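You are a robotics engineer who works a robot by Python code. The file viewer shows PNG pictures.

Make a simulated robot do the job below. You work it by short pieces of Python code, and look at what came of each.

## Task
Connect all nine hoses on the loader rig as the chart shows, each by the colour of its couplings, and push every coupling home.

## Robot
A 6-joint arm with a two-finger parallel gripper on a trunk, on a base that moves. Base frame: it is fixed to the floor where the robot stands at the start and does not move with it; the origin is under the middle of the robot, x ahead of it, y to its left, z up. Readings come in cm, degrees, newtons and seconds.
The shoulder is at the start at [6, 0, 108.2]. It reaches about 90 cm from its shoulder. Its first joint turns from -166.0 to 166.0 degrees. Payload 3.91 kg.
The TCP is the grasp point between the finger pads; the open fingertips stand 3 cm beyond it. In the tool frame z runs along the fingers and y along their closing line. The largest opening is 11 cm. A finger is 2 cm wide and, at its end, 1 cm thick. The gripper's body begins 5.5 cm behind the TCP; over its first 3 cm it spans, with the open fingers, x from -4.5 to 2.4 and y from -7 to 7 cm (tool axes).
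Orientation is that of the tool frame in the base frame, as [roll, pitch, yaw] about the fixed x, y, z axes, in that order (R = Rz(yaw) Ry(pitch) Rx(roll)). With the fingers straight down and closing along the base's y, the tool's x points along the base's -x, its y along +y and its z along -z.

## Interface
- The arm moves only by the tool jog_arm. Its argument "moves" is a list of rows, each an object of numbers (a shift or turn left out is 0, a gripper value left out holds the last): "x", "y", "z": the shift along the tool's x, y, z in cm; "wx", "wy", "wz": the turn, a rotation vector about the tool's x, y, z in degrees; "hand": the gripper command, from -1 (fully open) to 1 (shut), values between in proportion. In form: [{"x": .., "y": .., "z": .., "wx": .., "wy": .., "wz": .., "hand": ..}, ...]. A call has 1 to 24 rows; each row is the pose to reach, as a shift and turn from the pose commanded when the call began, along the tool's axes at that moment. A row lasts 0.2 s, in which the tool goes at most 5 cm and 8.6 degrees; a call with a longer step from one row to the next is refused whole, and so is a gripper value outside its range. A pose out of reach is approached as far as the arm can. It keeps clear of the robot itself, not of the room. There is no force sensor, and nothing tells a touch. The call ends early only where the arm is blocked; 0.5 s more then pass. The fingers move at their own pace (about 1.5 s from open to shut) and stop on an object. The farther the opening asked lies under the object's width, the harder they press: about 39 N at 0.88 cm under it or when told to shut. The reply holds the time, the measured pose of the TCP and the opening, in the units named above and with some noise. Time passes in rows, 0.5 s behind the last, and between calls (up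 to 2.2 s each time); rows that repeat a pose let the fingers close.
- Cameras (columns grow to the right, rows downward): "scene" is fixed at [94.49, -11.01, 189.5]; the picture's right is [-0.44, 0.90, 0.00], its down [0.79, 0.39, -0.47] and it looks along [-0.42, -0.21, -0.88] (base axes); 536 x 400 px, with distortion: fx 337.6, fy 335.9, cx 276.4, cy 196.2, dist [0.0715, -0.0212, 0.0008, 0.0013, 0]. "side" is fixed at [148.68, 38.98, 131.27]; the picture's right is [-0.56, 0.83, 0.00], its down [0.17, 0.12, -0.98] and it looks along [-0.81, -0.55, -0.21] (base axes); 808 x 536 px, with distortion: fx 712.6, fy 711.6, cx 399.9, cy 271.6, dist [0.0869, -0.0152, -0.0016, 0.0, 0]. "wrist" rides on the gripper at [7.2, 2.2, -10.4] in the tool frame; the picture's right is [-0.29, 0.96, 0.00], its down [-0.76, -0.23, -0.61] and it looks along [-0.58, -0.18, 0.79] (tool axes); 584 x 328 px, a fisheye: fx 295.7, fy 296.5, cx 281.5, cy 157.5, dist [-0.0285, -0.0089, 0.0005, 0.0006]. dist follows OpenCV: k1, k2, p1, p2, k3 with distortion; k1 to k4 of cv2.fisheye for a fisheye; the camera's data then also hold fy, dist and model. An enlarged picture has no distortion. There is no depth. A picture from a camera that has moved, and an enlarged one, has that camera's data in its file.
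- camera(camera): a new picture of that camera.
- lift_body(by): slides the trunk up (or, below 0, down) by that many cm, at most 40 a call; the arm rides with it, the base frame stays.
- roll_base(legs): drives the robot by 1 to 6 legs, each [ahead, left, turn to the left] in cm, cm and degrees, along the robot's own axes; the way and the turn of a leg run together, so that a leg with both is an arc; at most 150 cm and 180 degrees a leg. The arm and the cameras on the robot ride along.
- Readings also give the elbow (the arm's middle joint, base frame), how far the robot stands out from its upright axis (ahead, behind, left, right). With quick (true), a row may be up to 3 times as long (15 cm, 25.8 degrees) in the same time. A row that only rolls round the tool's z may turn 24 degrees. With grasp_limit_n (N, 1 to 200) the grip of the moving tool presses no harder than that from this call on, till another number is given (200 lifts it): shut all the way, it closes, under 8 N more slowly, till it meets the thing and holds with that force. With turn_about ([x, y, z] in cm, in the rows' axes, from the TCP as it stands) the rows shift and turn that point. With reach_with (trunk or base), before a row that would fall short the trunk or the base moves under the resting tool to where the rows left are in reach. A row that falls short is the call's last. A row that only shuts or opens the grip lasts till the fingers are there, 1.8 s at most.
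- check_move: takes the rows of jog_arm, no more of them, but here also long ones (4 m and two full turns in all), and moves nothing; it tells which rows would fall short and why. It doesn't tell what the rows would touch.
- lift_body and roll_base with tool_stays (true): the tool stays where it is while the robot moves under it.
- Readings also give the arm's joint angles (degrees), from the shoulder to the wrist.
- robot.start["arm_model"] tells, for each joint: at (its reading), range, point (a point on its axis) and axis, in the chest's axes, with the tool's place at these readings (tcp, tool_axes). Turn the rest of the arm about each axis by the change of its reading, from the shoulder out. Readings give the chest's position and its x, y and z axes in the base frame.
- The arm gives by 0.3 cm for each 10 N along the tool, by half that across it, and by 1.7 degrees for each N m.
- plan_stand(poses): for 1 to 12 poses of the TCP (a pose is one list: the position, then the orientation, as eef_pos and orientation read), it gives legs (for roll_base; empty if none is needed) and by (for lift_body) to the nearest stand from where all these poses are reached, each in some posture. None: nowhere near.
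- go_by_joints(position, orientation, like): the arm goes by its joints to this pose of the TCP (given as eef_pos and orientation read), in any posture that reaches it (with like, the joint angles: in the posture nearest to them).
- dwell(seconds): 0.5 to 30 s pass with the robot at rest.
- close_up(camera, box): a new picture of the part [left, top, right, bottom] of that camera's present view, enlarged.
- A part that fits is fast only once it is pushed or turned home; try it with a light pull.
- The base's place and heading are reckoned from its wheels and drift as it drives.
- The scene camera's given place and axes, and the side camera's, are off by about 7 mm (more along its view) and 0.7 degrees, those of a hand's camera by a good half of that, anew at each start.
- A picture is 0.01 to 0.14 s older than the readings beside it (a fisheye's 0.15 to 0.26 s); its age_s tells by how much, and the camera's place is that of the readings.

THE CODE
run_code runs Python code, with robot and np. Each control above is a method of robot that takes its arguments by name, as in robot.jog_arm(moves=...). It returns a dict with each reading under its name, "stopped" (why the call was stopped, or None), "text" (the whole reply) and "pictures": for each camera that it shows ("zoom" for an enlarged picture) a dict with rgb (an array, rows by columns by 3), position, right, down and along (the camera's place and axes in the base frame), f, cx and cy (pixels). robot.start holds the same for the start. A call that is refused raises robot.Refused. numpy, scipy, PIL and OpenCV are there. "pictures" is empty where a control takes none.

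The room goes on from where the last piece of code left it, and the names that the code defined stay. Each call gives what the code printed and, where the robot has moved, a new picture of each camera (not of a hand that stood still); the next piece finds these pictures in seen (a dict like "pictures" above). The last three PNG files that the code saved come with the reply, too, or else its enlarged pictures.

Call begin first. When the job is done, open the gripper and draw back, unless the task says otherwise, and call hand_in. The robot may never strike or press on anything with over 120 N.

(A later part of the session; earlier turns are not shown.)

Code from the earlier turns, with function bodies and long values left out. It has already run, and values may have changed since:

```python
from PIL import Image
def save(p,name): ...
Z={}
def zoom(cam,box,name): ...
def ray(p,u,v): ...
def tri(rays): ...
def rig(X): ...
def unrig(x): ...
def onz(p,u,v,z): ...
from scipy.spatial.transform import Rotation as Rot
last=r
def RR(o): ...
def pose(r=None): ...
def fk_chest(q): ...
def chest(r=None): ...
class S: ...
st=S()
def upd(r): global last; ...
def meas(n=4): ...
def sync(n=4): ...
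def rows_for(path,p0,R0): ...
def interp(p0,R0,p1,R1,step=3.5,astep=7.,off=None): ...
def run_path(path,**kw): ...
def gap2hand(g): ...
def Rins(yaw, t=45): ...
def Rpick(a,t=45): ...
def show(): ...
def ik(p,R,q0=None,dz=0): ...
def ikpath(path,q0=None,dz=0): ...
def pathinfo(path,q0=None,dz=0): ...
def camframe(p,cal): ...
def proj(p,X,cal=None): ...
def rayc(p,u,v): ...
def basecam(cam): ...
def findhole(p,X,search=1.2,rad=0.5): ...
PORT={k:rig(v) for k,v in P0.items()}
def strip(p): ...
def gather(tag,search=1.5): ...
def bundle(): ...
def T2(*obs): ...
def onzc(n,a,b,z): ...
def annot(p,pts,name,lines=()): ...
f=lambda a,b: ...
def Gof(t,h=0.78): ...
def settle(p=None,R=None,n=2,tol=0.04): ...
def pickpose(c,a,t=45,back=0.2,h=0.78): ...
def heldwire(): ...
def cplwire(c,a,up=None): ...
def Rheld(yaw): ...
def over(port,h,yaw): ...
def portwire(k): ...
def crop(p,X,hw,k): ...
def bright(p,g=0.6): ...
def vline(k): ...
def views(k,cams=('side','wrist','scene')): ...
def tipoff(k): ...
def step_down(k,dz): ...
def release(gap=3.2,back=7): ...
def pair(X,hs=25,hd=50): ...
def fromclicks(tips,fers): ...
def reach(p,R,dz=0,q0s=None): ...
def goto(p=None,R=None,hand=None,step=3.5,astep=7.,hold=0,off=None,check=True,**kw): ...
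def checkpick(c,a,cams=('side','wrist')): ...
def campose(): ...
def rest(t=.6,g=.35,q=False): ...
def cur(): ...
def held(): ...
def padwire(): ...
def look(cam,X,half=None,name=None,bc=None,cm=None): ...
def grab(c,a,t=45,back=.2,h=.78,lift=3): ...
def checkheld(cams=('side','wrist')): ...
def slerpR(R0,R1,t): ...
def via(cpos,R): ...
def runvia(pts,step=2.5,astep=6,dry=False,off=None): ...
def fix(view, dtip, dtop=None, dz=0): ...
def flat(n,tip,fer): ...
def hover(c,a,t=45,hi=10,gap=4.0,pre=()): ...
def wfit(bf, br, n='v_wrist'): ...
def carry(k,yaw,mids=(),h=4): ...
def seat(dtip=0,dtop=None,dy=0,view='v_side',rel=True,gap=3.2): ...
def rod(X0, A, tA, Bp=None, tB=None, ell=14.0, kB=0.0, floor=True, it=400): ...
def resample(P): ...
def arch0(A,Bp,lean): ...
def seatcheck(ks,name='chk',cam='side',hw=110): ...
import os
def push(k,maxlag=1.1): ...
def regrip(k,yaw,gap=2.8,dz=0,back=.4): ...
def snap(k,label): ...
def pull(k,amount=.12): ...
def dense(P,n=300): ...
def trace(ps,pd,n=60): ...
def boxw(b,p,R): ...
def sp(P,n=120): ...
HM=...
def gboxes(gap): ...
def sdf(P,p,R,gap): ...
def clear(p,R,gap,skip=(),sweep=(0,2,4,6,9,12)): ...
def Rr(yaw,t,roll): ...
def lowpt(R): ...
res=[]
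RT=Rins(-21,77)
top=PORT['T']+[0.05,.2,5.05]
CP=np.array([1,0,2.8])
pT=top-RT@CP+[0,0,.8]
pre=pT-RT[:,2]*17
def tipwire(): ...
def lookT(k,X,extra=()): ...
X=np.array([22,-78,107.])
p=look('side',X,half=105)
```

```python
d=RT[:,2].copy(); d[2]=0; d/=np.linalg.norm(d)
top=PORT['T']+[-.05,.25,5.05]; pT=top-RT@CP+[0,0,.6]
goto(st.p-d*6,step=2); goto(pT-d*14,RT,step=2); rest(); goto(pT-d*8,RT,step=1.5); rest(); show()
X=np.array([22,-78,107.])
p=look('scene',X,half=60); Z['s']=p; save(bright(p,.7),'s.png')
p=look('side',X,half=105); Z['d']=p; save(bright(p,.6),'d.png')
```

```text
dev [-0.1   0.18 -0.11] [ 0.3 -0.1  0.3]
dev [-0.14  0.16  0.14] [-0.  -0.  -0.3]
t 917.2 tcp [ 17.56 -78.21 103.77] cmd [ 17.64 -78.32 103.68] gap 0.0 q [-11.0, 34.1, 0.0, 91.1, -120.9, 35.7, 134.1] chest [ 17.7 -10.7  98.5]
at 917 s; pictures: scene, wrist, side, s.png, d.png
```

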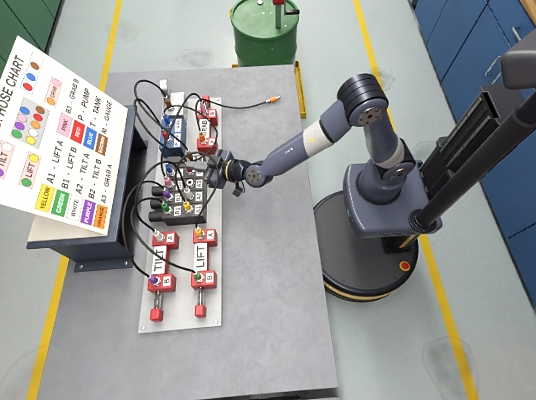

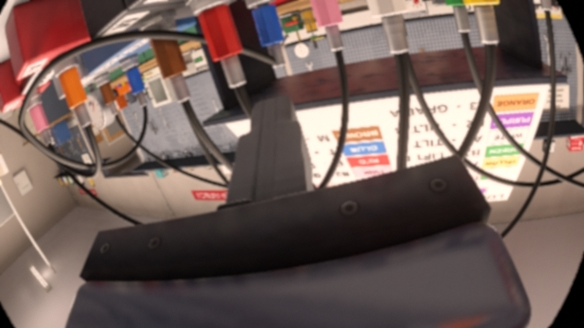

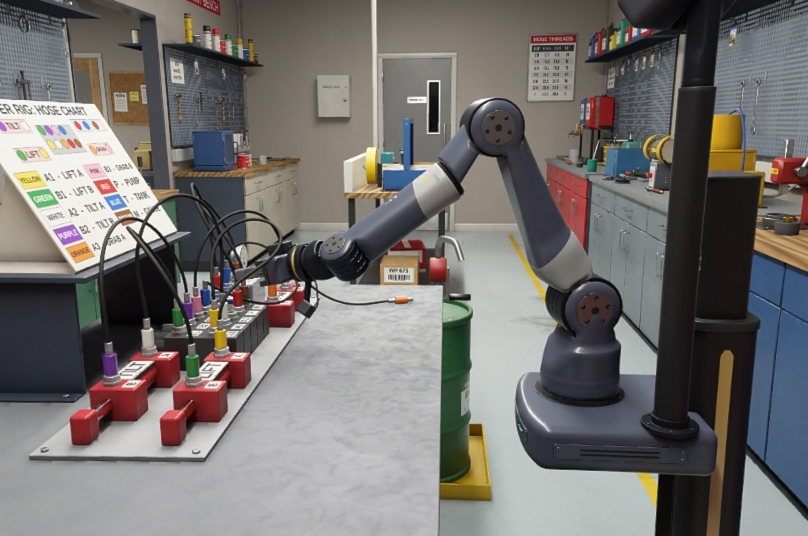

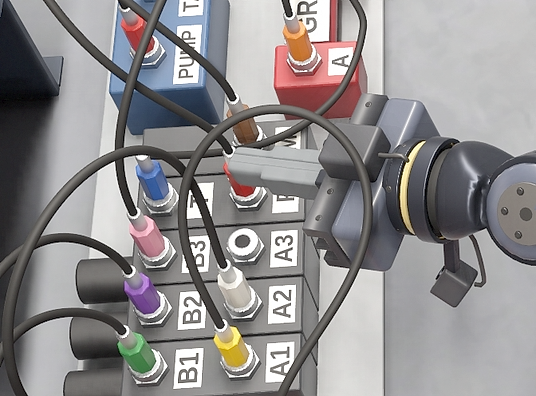

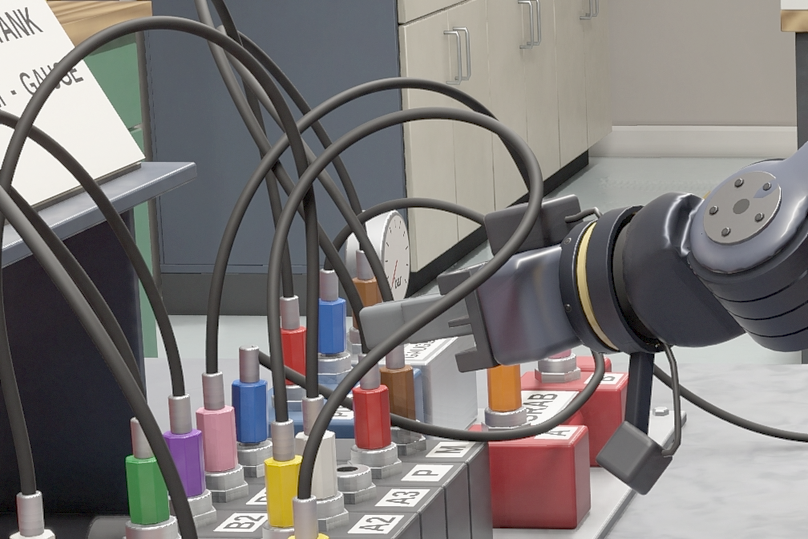

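```python
goto(pT-d*4,RT,step=1.2); rest(); goto(pT-d*1.5,RT,step=1); rest(); show()
lookT('T',top+[0,1,-1])
```

```text
dev [ 0.05 -0.18  0.03] [-0.  -0.   0.1]
dev [ 0.1  -0.06 -0.03] [-0.1 -0.   0.3]
t 921.1 tcp [ 15.47 -84.5  103.6 ] cmd [ 15.4  -84.46 103.62] gap 0.0 q [-7.1, 41.2, 0.0, 78.8, -119.2, 30.0, 129.2] chest [ 17.7 -10.7  98.5]
at 921 s; pictures: scene, wrist, side, v_side.png, v_scene.png, v_wrist.png
```

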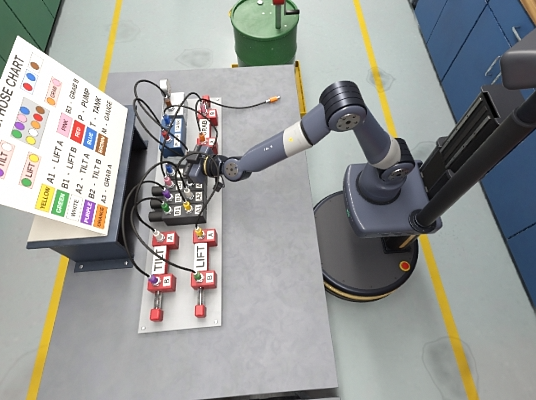

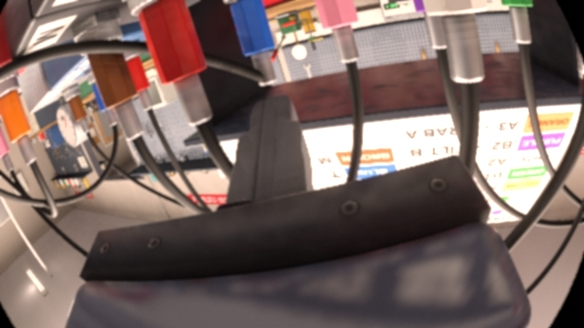

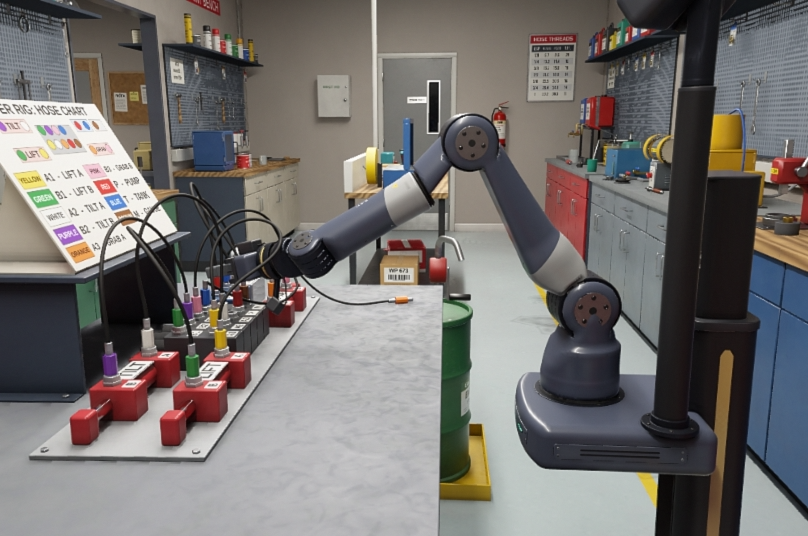

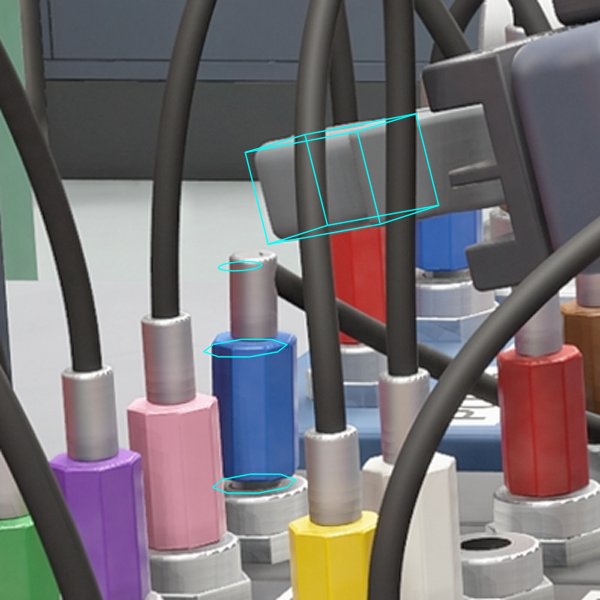

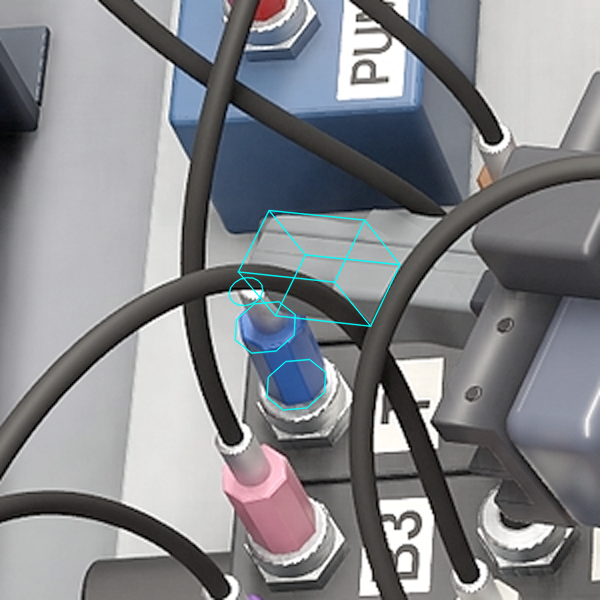

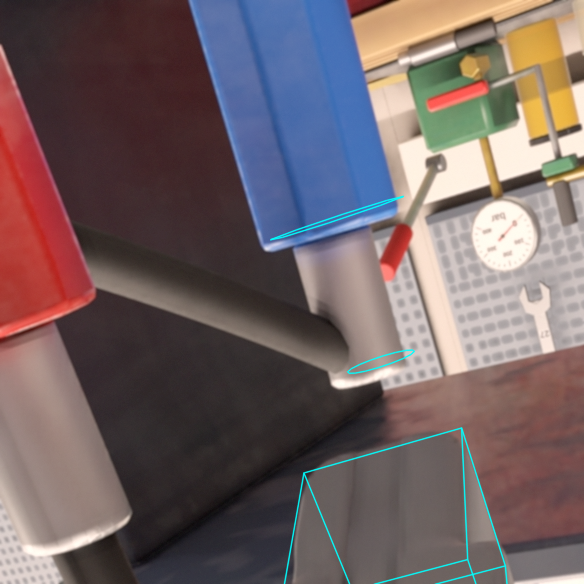

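```python
goto(pT+d*.15+[0,0,-.25],RT,step=.8); rest(); rest(); show()
lookT('T',top+[0,1,-1])
```

```text
dev [-0.03  0.17  0.08] [ 0.   0.  -0.4]
dev [-0.01  0.12  0.05] [ 0.   0.  -0.1]
t 923.6 tcp [ 14.75 -85.8  103.46] cmd [ 14.76 -85.88 103.43] gap 0.0 q [-6.4, 43.4, 0.0, 75.4, -117.3, 29.1, 127.0] chest [ 17.7 -10.7  98.5]
at 924 s; pictures: scene, wrist, side, v_side.png, v_scene.png, v_wrist.png
```

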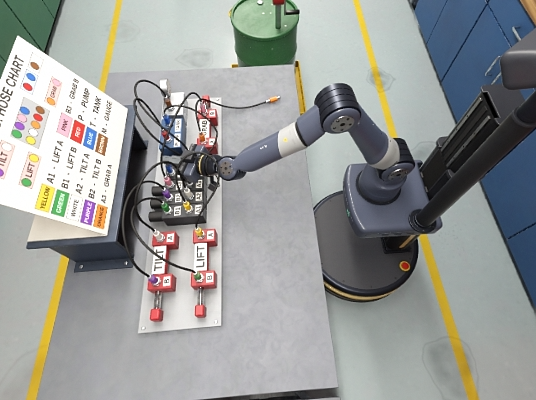

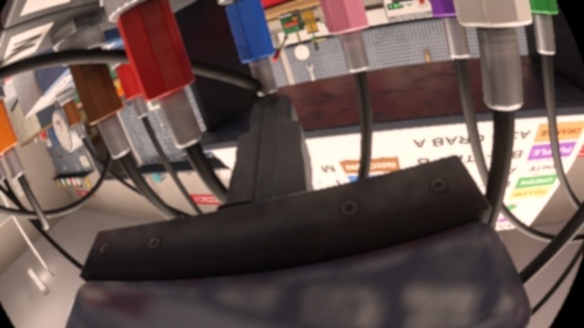

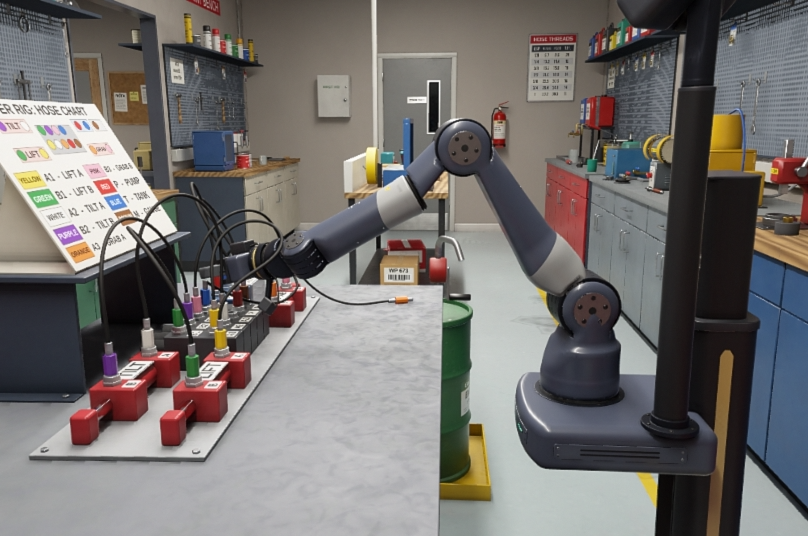

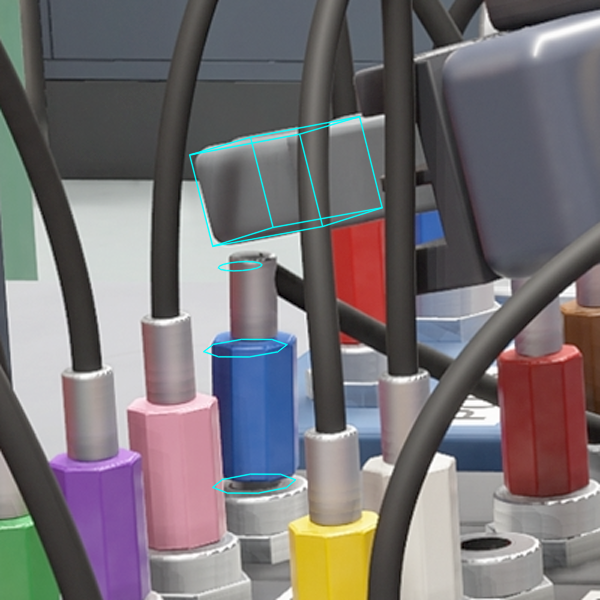

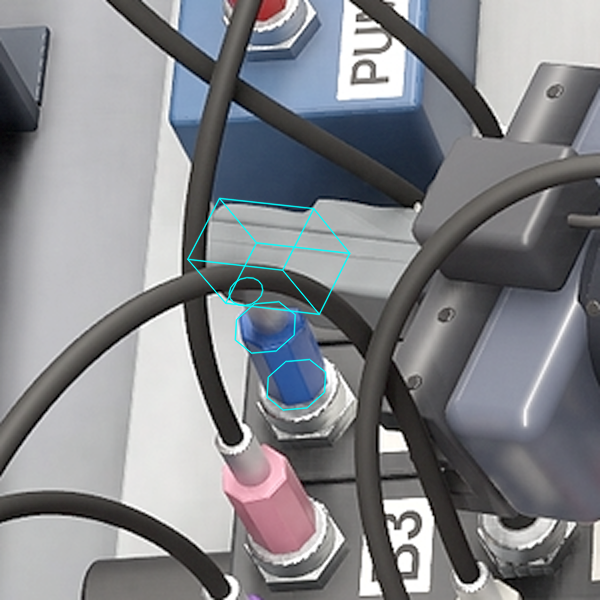

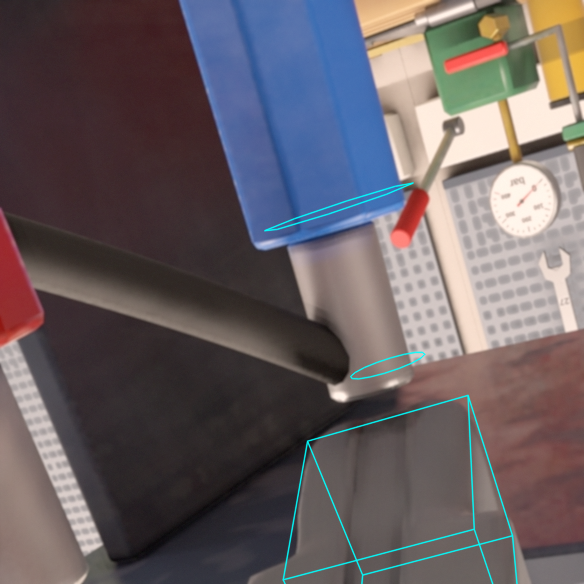

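```python
st.free=False; tiles=[]
def pstep(k,dz,cp=CP,lab=None):
    goto(st.p+[0,0,-dz],step=.5); upd(robot.dwell(seconds=.5)); p,R=pose(); t=p+R@cp-PORT[k]; lag=p-st.p
    w=np.degrees(Rot.from_matrix(st.R.T@R).as_rotvec())
    print('  contact',t.round(2),'lag',lag.round(2),'rot',w.round(1),'gap',last['finger_gap']); snap(k,lab or 'lag %.2f'%lag[2]); return t[2],lag[2]
def showtiles(name='tl'):
    T=list(tiles)
    while len(T)%3: T.append(np.zeros_like(T[0]))
    Image.fromarray(np.vstack([np.hstack(T[i:i+3]) for i in range(0,len(T),3)])).save(name+'.png')
goto(st.p+d*.08)
for dz in(.45,.3,.3):
    z,l=pstep('T',dz)
    if l>.7: break
showtiles()
```

```text
contact [-0.12  0.1   5.16] lag [ 0.05 -0.04  0.16] rot [ 0.  -0.2  0.1] gap 0.0
  contact [ 0.   -0.    5.17] lag [ 0.18 -0.14  0.45] rot [ 0.1 -0.5  0.1] gap 0.0
  contact [-0.06  0.03  5.01] lag [ 0.11 -0.09  0.58] rot [ 0.  -0.7  0.1] gap 0.0
at 927 s; pictures: scene, wrist, side, tl.png
```

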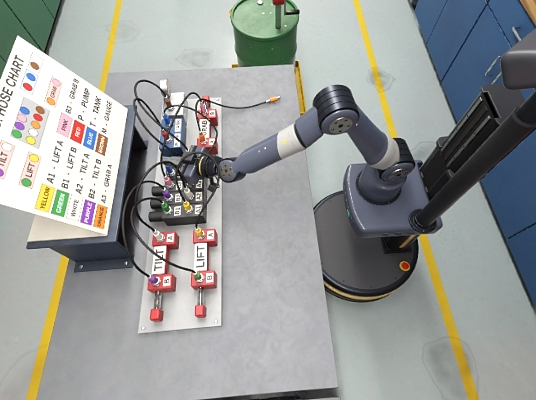

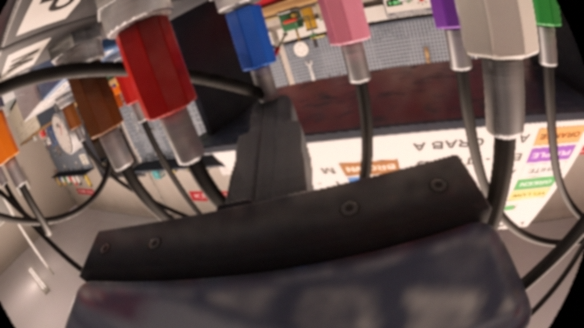

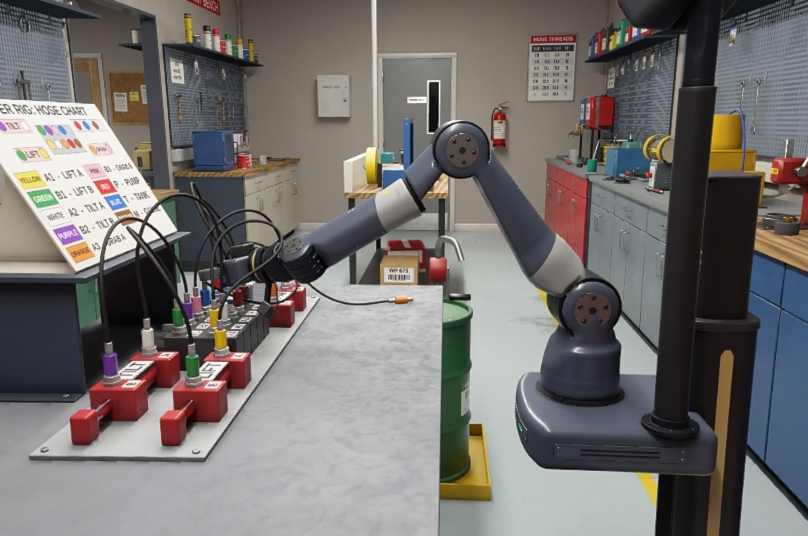

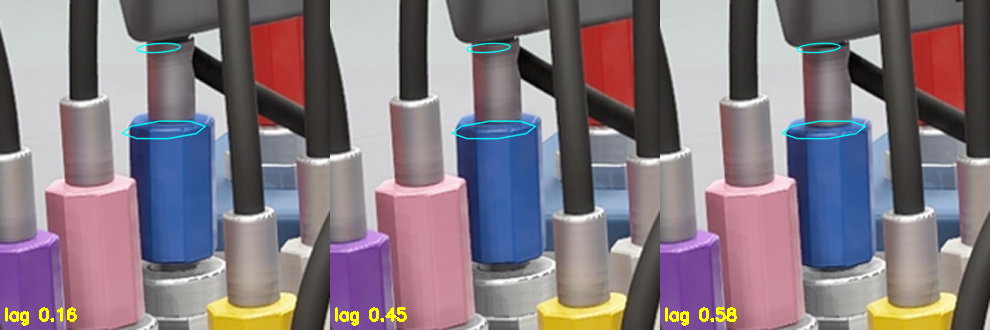

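```python
tiles=[]
for dz in(.2,.2,.2):
    z,l=pstep('T',dz)
    if l>.85: break
showtiles()
```

```text
contact [-0.11  0.01  4.91] lag [ 0.06 -0.1   0.67] rot [-0.2 -1.   0. ] gap 0.0
  contact [-0.13 -0.03  4.89] lag [ 0.05 -0.14  0.83] rot [ 0.1 -1.4  0.2] gap 0.0
  contact [-0.02 -0.21  4.82] lag [ 0.15 -0.32  0.96] rot [ 0.  -1.4  0.2] gap 0.0
at 930 s; pictures: scene, wrist, side, tl.png
```

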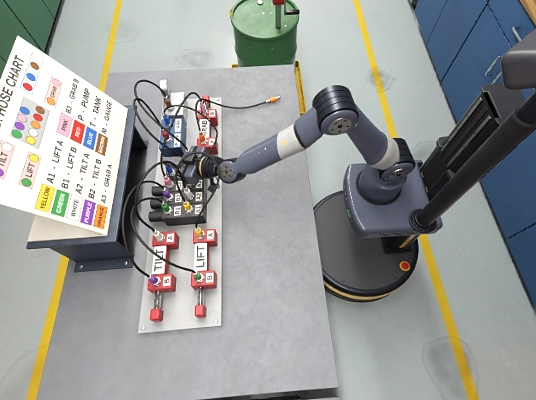

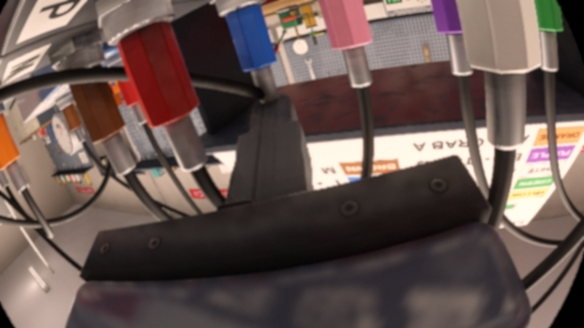

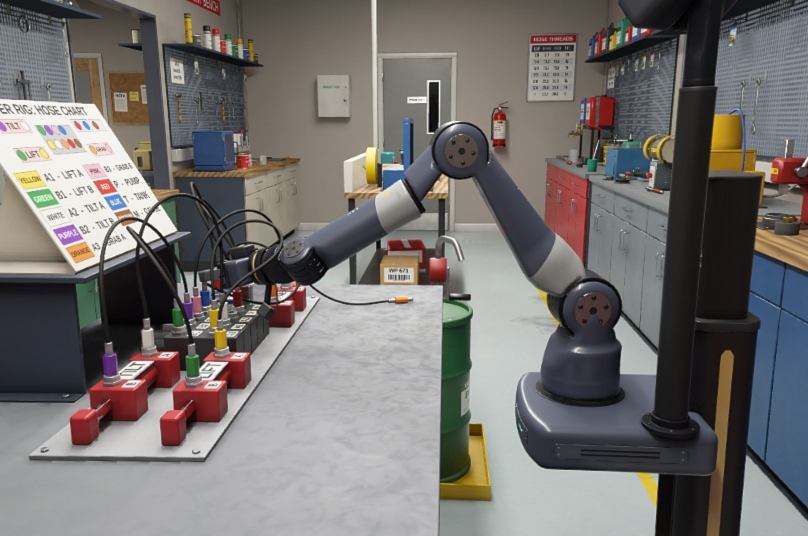

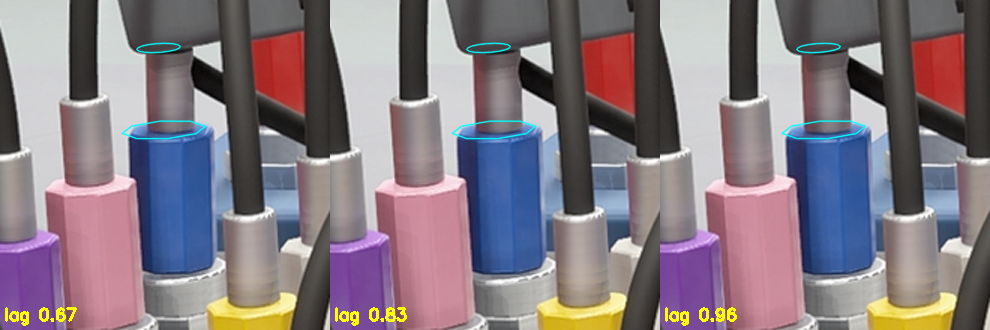

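```python
goto(st.p+[0,0,1.6],step=.5); st.free=True; rest()
goto(st.p-d*8,step=1.3); rest(); show()
seatcheck(['T','P','A2']); os.remove('tmp.png')
p=look('side',[22,-78,107.],half=105); save(bright(p,.6),'d.png')
```

```text
dev [-0.09 -0.05 -0.07] [ 0.  0. -0.]
dev [ 0.08 -0.17  0.18] [ 0.1 -0.   0.1]
t 934.4 tcp [ 17.65 -78.67 103.53] cmd [ 17.59 -78.56 103.42] gap 0.0 q [-11.0, 34.7, 0.0, 90.8, -121.1, 35.8, 134.4] chest [ 17.8 -10.7  98.5]
at 934 s; pictures: scene, wrist, side, chk.png, d.png
```

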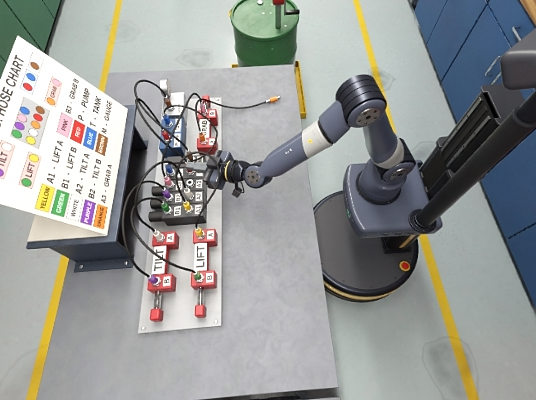

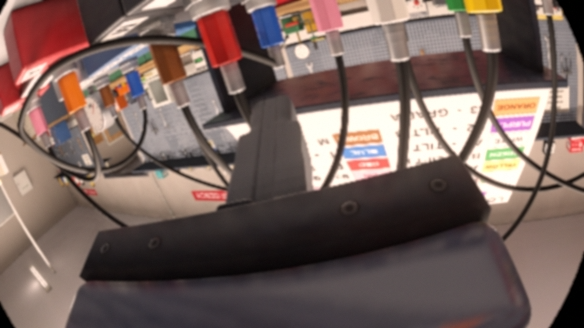

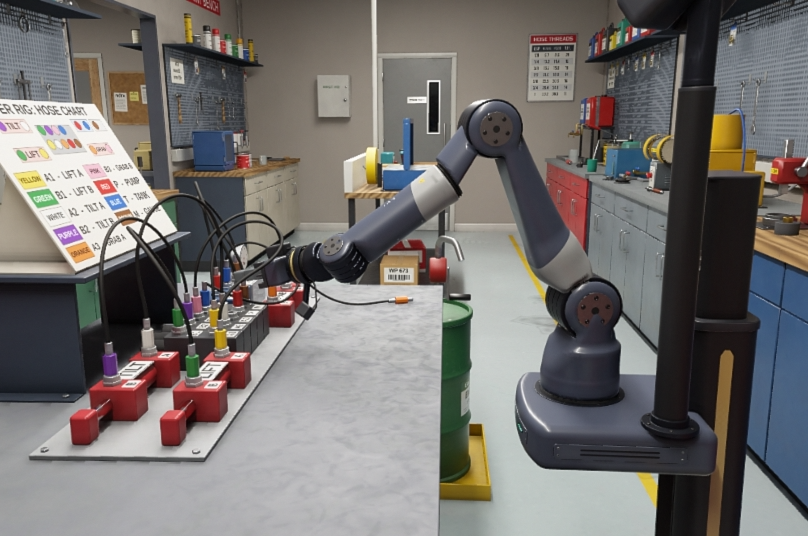

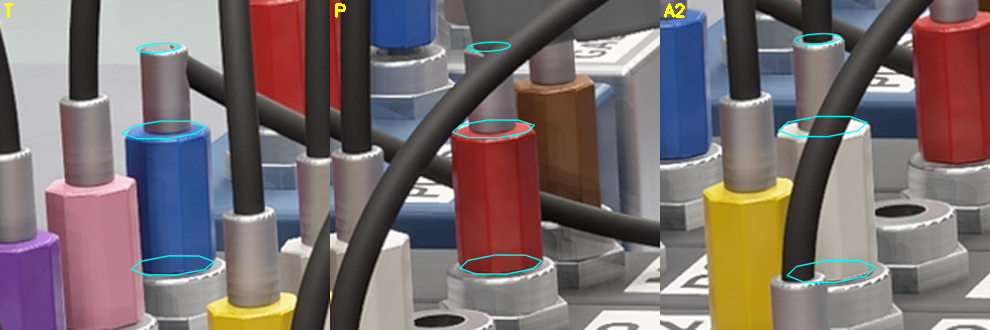

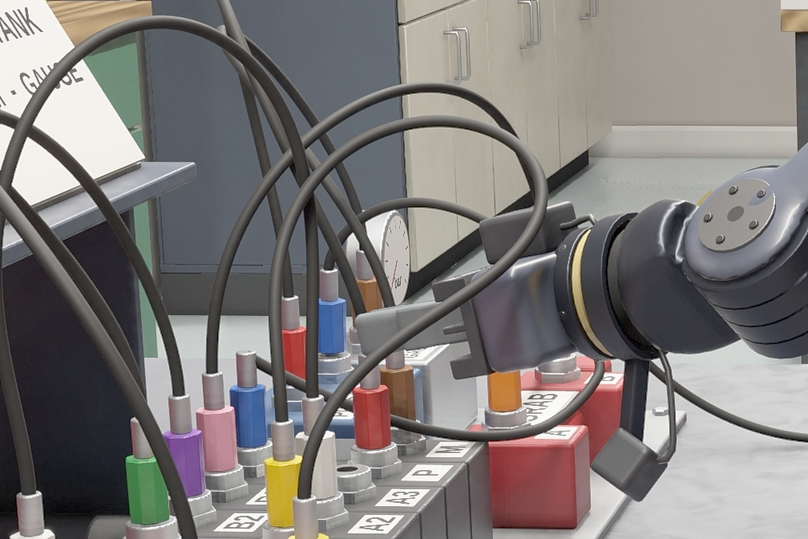

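```python
goto(st.p-d*10,step=2); goto(st.p-d*8+[0,0,3],step=2.5)
runvia([(np.array([14,-56,110.]),Rins(0,35))],step=3,astep=5); rest(); show()
pair([-21,-52,89])
```

```text
{'ok': np.True_, 'minJ6': np.float64(23.8), 'maxdq': np.float64(22.6), 'err': np.float64(0.0), 'qend': array([  6.,  -3.,   0., 101.,   6.,  47., -10.]), 'qmin': array([ -26.,   -4.,    0.,  101., -103.,   24.,  -10.]), 'qmax': array([  6.,  10.,   0., 116.,   6.,  47., 123.])}
dev [-0.11  0.01 -0.09] [0.1 0.1 0.3]
t 940.8 tcp [ 13.89 -55.99 109.91] cmd [ 13.96 -56.   109.97] gap 0.0 q [6.4, -2.8, 0.0, 101.2, 6.3, 47.1, -11.0] chest [ 17.8 -10.6  98.4]
at 941 s; pictures: scene, wrist, side, s.png, d.png
```

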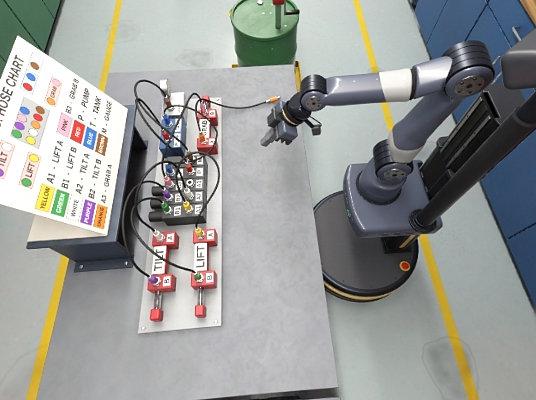

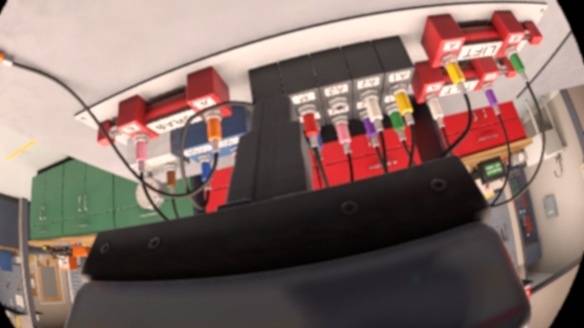

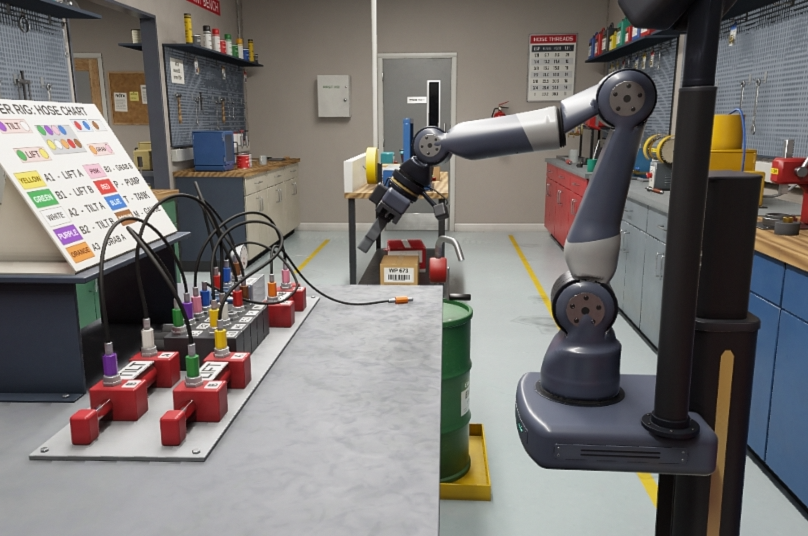

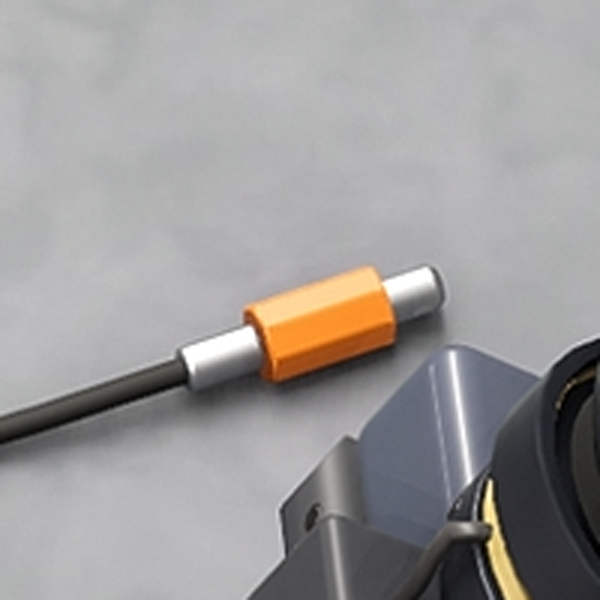

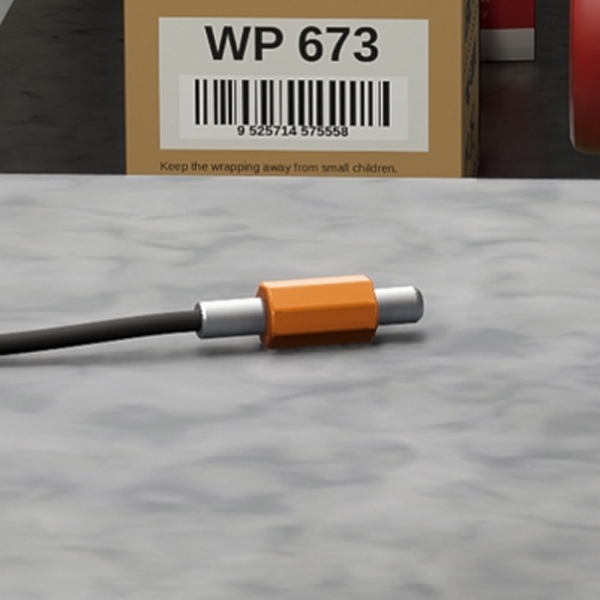

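```python
c,a=flat('s',(441,286),(185,369))
print('az',np.degrees(np.arctan2(a[1],a[0])))
for t in(45,55,60,70):
    pp,Rp=pickpose(c,a,t,.4); print(t,pp.round(1),reach(pp,Rp))
HM['yellow'][:,2]-=np.clip((HM['yellow'][:,2]-102)/12,0,1)*.7
for t in(45,55,60,70):
    for yaw in(-10,0,10,15,20,30):
        R=Rins(yaw,t); ta=np.radians(t); ah=np.array([np.sin(ta),0,np.cos(ta)]); ch=Gof(t)+.4*ah
        o={}
        for h,gap,sw in((-1.4,2.7,(0,2,4,7,10)),(2,1.6,(0,3,6))):
            p=PORT['A3']+[0,0,h+2.9]-R@ch
            for k,v in clear(p,R,gap,('A3','orange'),sw).items(): o[k]=min(o.get(k,9),v)
        print(t,yaw,{k:round(float(v),1) for k,v in o.items() if v<1})
```

```text
c [-20.47 -51.58  88.82] a [-0.297  0.955 -0.   ] L 6.16
az 107.30689597669587
45 [-19.9 -53.3  90.9] [([32.0, 60.0, 0.0, 50.0, -34.0, 101.0, -48.0], True)]
55 [-20.1 -52.8  91.1] [([34.0, 55.0, 0.0, 55.0, -27.0, 93.0, -49.0], True)]
60 [-20.2 -52.6  91.1] [([36.0, 52.0, 0.0, 58.0, -24.0, 89.0, -50.0], True)]
70 [-20.3 -52.   91.2] [([39.0, 48.0, 0.0, 63.0, -17.0, 81.0, -53.0], True)]
45 -10 {'yellow': -2.4}
45 0 {'yellow': -1.3}
45 10 {'yellow': -0.9, 'P': 0.9}
45 15 {'yellow': -0.3, 'P': 0.7}
45 20 {'red': 1.0, 'yellow': 0.3, 'P': 0.5}
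45 30 {'red': 0.6, 'P': 0.0}
55 -10 {'yellow': -1.5}
55 0 {'yellow': -0.4}
55 10 {'yellow': 1.0, 'P': 0.9}
55 15 {'P': 0.7}
55 20 {'P': 0.4}
55 30 {'red': 0.7, 'P': 0.0}
60 -10 {'yellow': -0.5}
60 0 {'yellow': 0.7}
60 10 {'P': 0.9}
60 15 {'P': 0.7}
60 20 {'P': 0.4}
60 30 {'red': 0.9, 'P': 0.0}
70 -10 {}
70 0 {}
70 10 {'P': 1.0}
70 15 {'P': 0.7}
70 20 {'P': 0.4}
70 30 {'P': 0.0}
at 941 s; pictures: none, as the robot has not moved
```

```python
TT=58
pp,Rp=pickpose(c,a,TT)
mid=(np.array([-2,-52,110.]),slerpR(st.R,Rp,.5))
st.hand=gap2hand(4.0)
runvia([mid,(pp+[0,0,12],Rp)],step=3.5,astep=7,dry=True);
hover(c,a,t=TT,hi=12,pre=[mid])
```

```text
{'ok': np.True_, 'minJ6': np.float64(56.1), 'maxdq': np.float64(8.4), 'err': np.float64(0.0), 'qend': array([ 35.,  47.,   0.,  47., -26., 105., -57.]), 'qmin': array([ 12.,  -0.,   0.,  47., -26.,  56., -57.]), 'qmax': array([ 35.,  47.,   0.,  97.,   8., 105., -18.])}
{'ok': np.True_, 'minJ6': np.float64(56.1), 'maxdq': np.float64(8.4), 'err': np.float64(0.0), 'qend': array([ 35.,  47.,   0.,  47., -26., 105., -57.]), 'qmin': array([ 12.,  -0.,   0.,  47., -26.,  56., -57.]), 'qmax': array([ 35.,  47.,   0.,  97.,   8., 105., -18.])}
dev [-0.09  0.06 -0.28] [-0.2 -0.1 -0.2]
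dev [-0.05 -0.04  0.17] [0.1 0.  0.2]
t 947.9 tcp [-20.25 -52.52  93.78] cmd [-20.21 -52.49  93.67] gap 4.01 q [35.3, 50.9, 0.0, 55.8, -25.6, 93.0, -50.9] chest [ 17.7 -10.6  98.3]
at 948 s; pictures: scene, wrist, side, v_side.png, v_wrist.png
```

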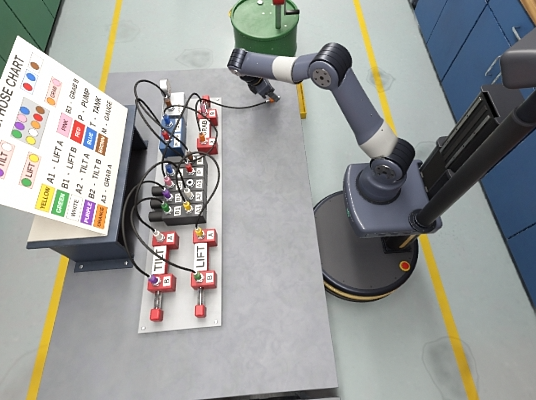

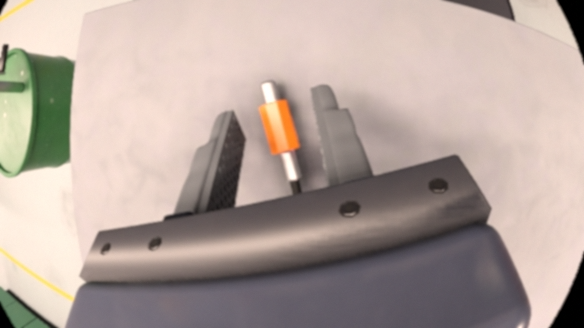

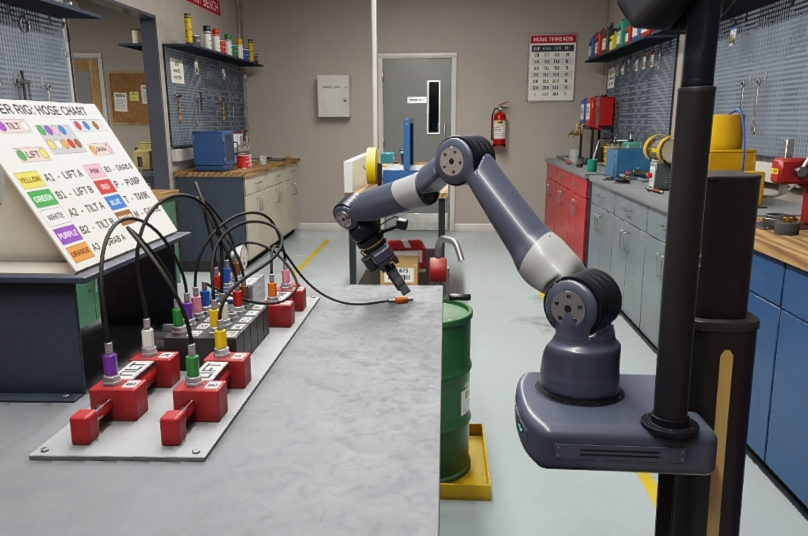

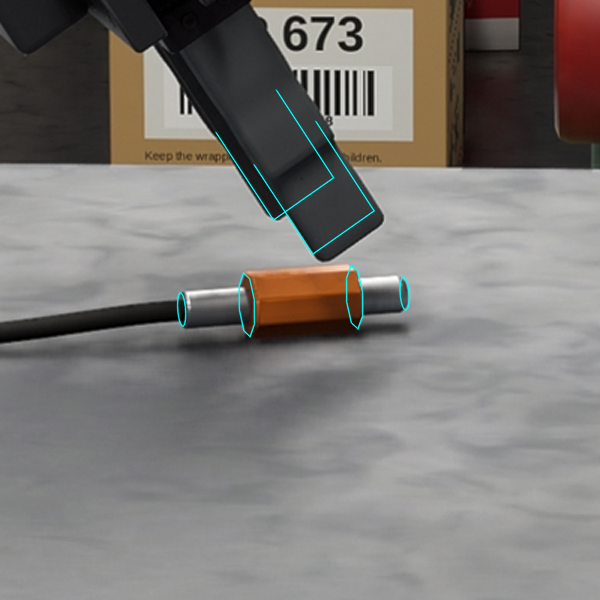

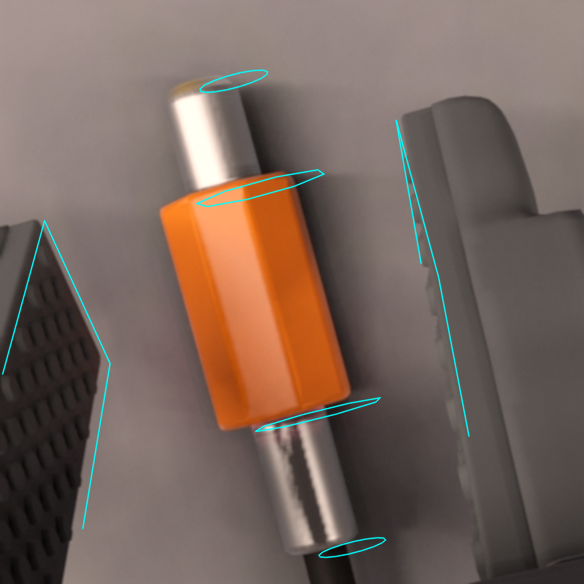

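```python
c,a=wfit((226,190),(286,413))
grab(c,a,t=TT,back=.62,h=.76,lift=4)
def handview():
    c_,a_,R_=held()
    p=look('wrist',c_,half=55); p=bright(p,.75); Z['v_wrist']=p; annot(p,[],'v_wrist',heldwire()+padwire())
    p=crop(look('side',c_,half=67),c_,150,2); p=bright(p,.6); Z['v_side']=p; annot(p,[],'v_side',heldwire()+padwire())
handview()
```

```text
c [-20.91 -51.61  88.82] a [-0.31   0.951  0.   ] L 2.98
dev [ 0.14 -0.09 -0.05] [-0.  -0.  -0.1]
dev [ 0.03 -0.08  0.16] [ 0.3  0.1 -0.1]
dev [-0.08  0.07  0.13] [0.2 0.1 0. ]
t 954.5 tcp [-20.52 -52.87  95.25] cmd [-20.47 -52.91  95.16] gap 1.59 q [35.3, 50.8, 0.0, 53.6, -25.8, 95.0, -52.5] chest [ 17.7 -10.6  98.3]
in hand [-0.02  0.    2.69] [0.848 0.    0.53 ]
at 955 s; pictures: scene, wrist, side, v_wrist.png, v_side.png
```

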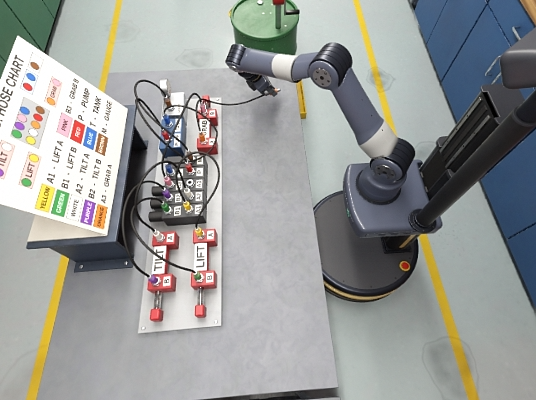

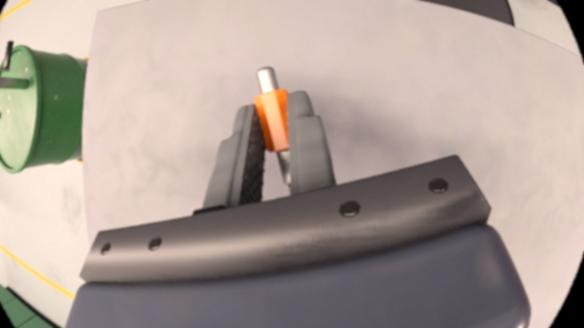

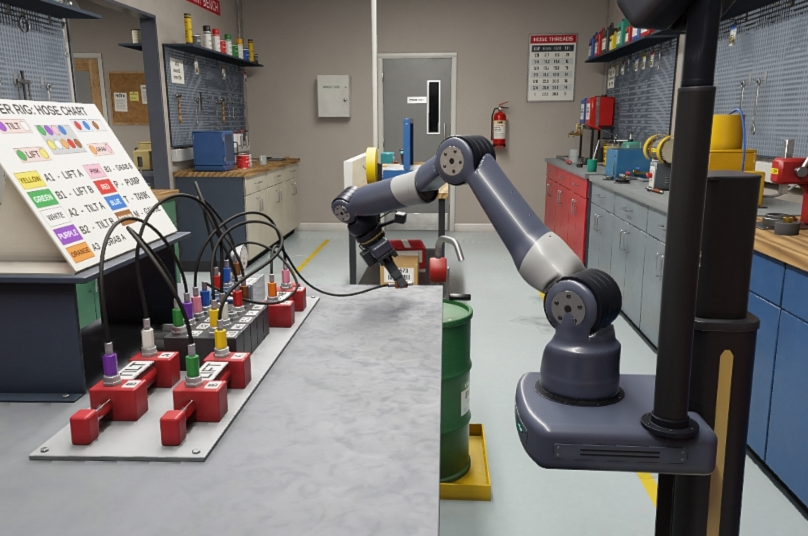

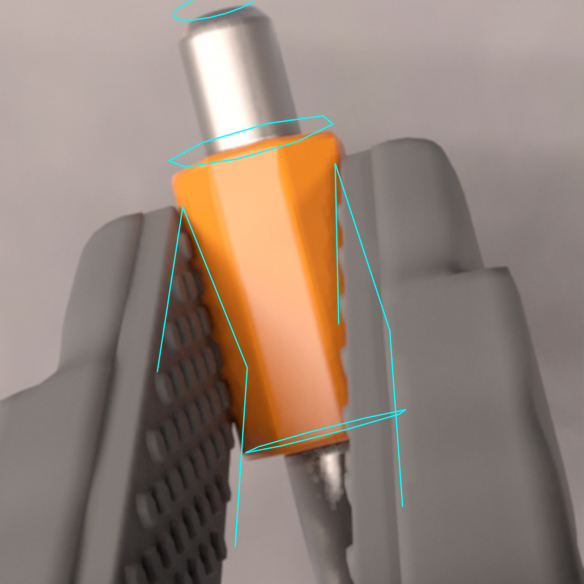

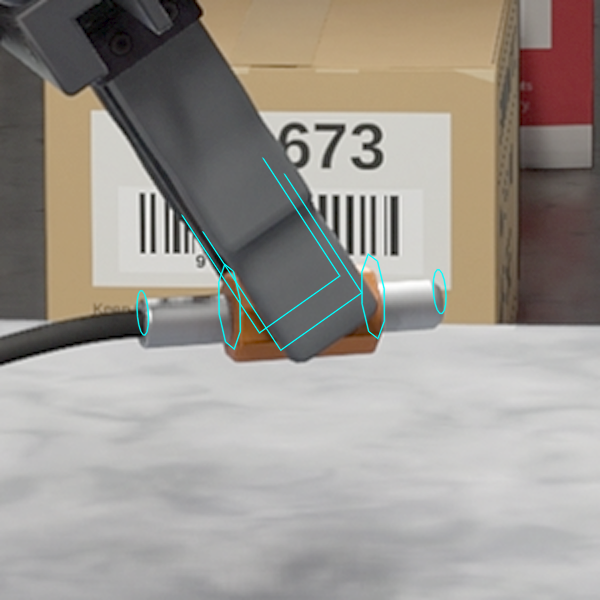

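```python
st.c=st.c-.13*st.a
R0=st.R.copy(); R1=Rheld(10)
pts=[via((-17,-54,100),slerpR(R0,R1,.3)),via((-11,-57,102),slerpR(R0,R1,.7)),via((-3,-58,103),R1),via((8,-60,103),R1)]
runvia(pts,step=2.5,astep=6,off=st.c); rest(); show()
X=np.array([6,-72,106.])
p=look('scene',X,half=75); Z['s']=p; save(bright(p,.8),'s.png')
p=look('side',X,half=125); Z['d']=p; save(bright(p,.7),'d.png')
```

```text
{'ok': np.True_, 'minJ6': np.float64(32.3), 'maxdq': np.float64(9.9), 'err': np.float64(0.0), 'qend': array([ 27.,   5.,   0., 116.,  78.,  32., -98.]), 'qmin': array([  27.,    5.,    0.,   55.,  -22.,   32., -104.]), 'qmax': array([ 46.,  47.,   0., 116.,  78.,  93., -53.])}
dev [-0.03  0.23  0.06] [-0.3 -0.2 -0.1]
t 960.7 tcp [  7.57 -57.51 104.34] cmd [  7.59 -57.66 104.3 ] gap 1.59 q [27.5, 4.6, 0.0, 116.4, 78.5, 33.1, -99.1] chest [ 17.7 -10.6  98.4]
at 961 s; pictures: scene, wrist, side, s.png, d.png
```

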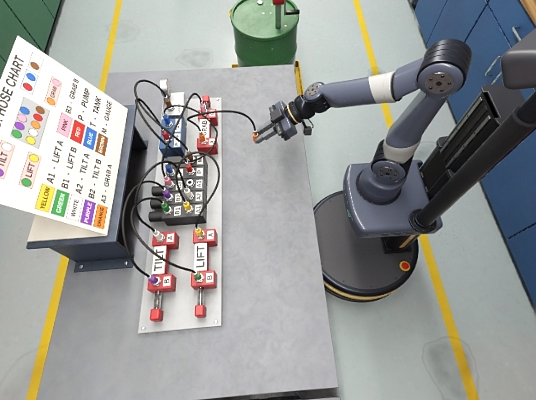

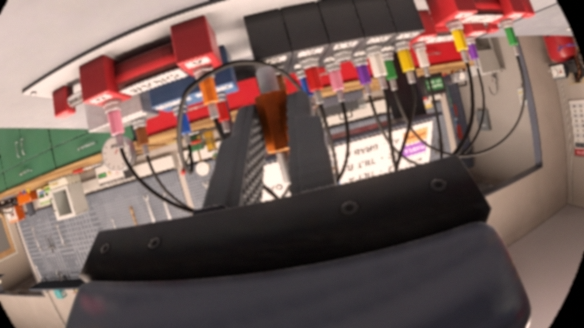

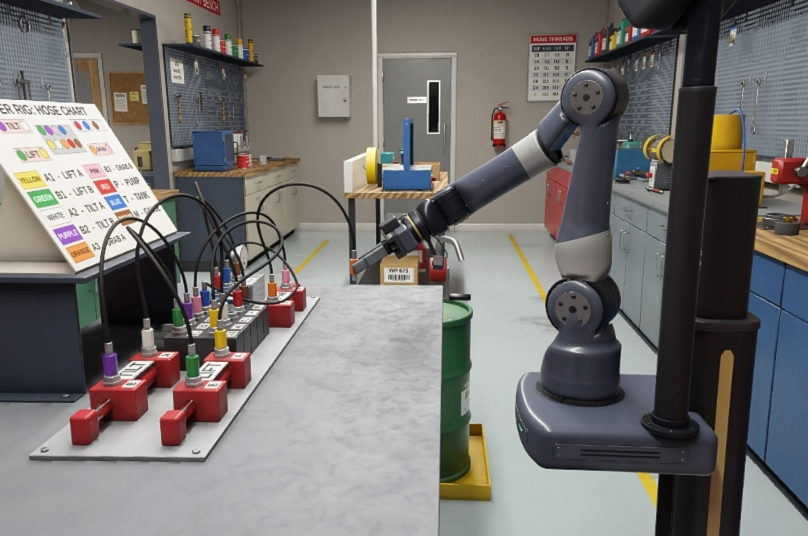

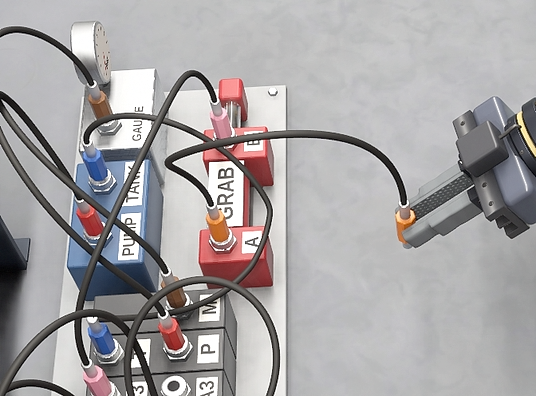

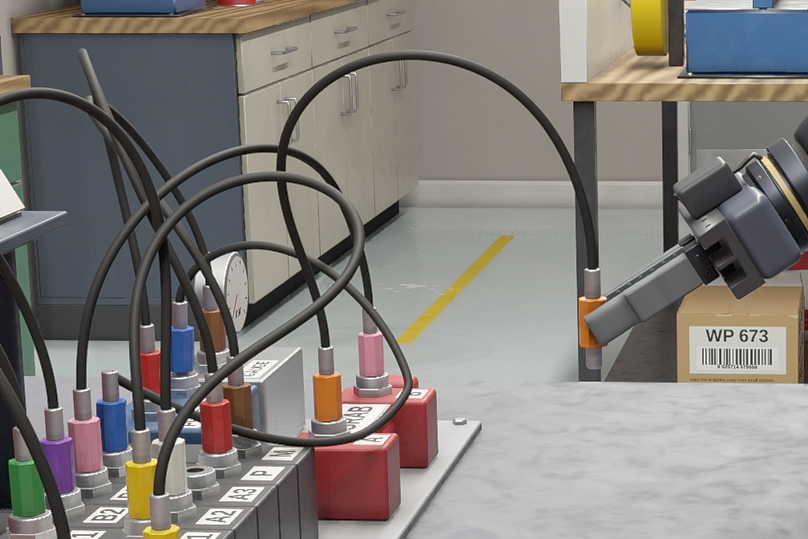

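```python
R1=Rheld(11)
runvia([via((15,-65,102),R1),via((17.2,-74,101.8),R1)],step=2,astep=6,off=st.c); rest(); show()
X=np.array([12,-78,106.])
p=look('scene',X,half=75); Z['s']=p; save(bright(p,.8),'s.png')
p=look('side',X,half=125); Z['d']=p; save(bright(p,.7),'d.png')
```

```text
{'ok': np.True_, 'minJ6': np.float64(14.7), 'maxdq': np.float64(3.6), 'err': np.float64(0.0), 'qend': array([  5.,  22.,   0.,  98.,  78.,  15., -86.]), 'qmin': array([  5.,   5.,   0.,  98.,  78.,  15., -98.]), 'qmax': array([ 24.,  22.,   0., 116.,  86.,  30., -86.])}
dev [ 0.08 -0.02 -0.04] [-0.2 -0.1 -0.2]
t 964.6 tcp [ 16.84 -71.77 103.04] cmd [ 16.79 -71.75 103.06] gap 1.59 q [4.8, 21.6, 0.0, 98.5, 79.3, 14.8, -88.1] chest [ 17.7 -10.7  98.4]
at 965 s; pictures: scene, wrist, side, s.png, d.png
```

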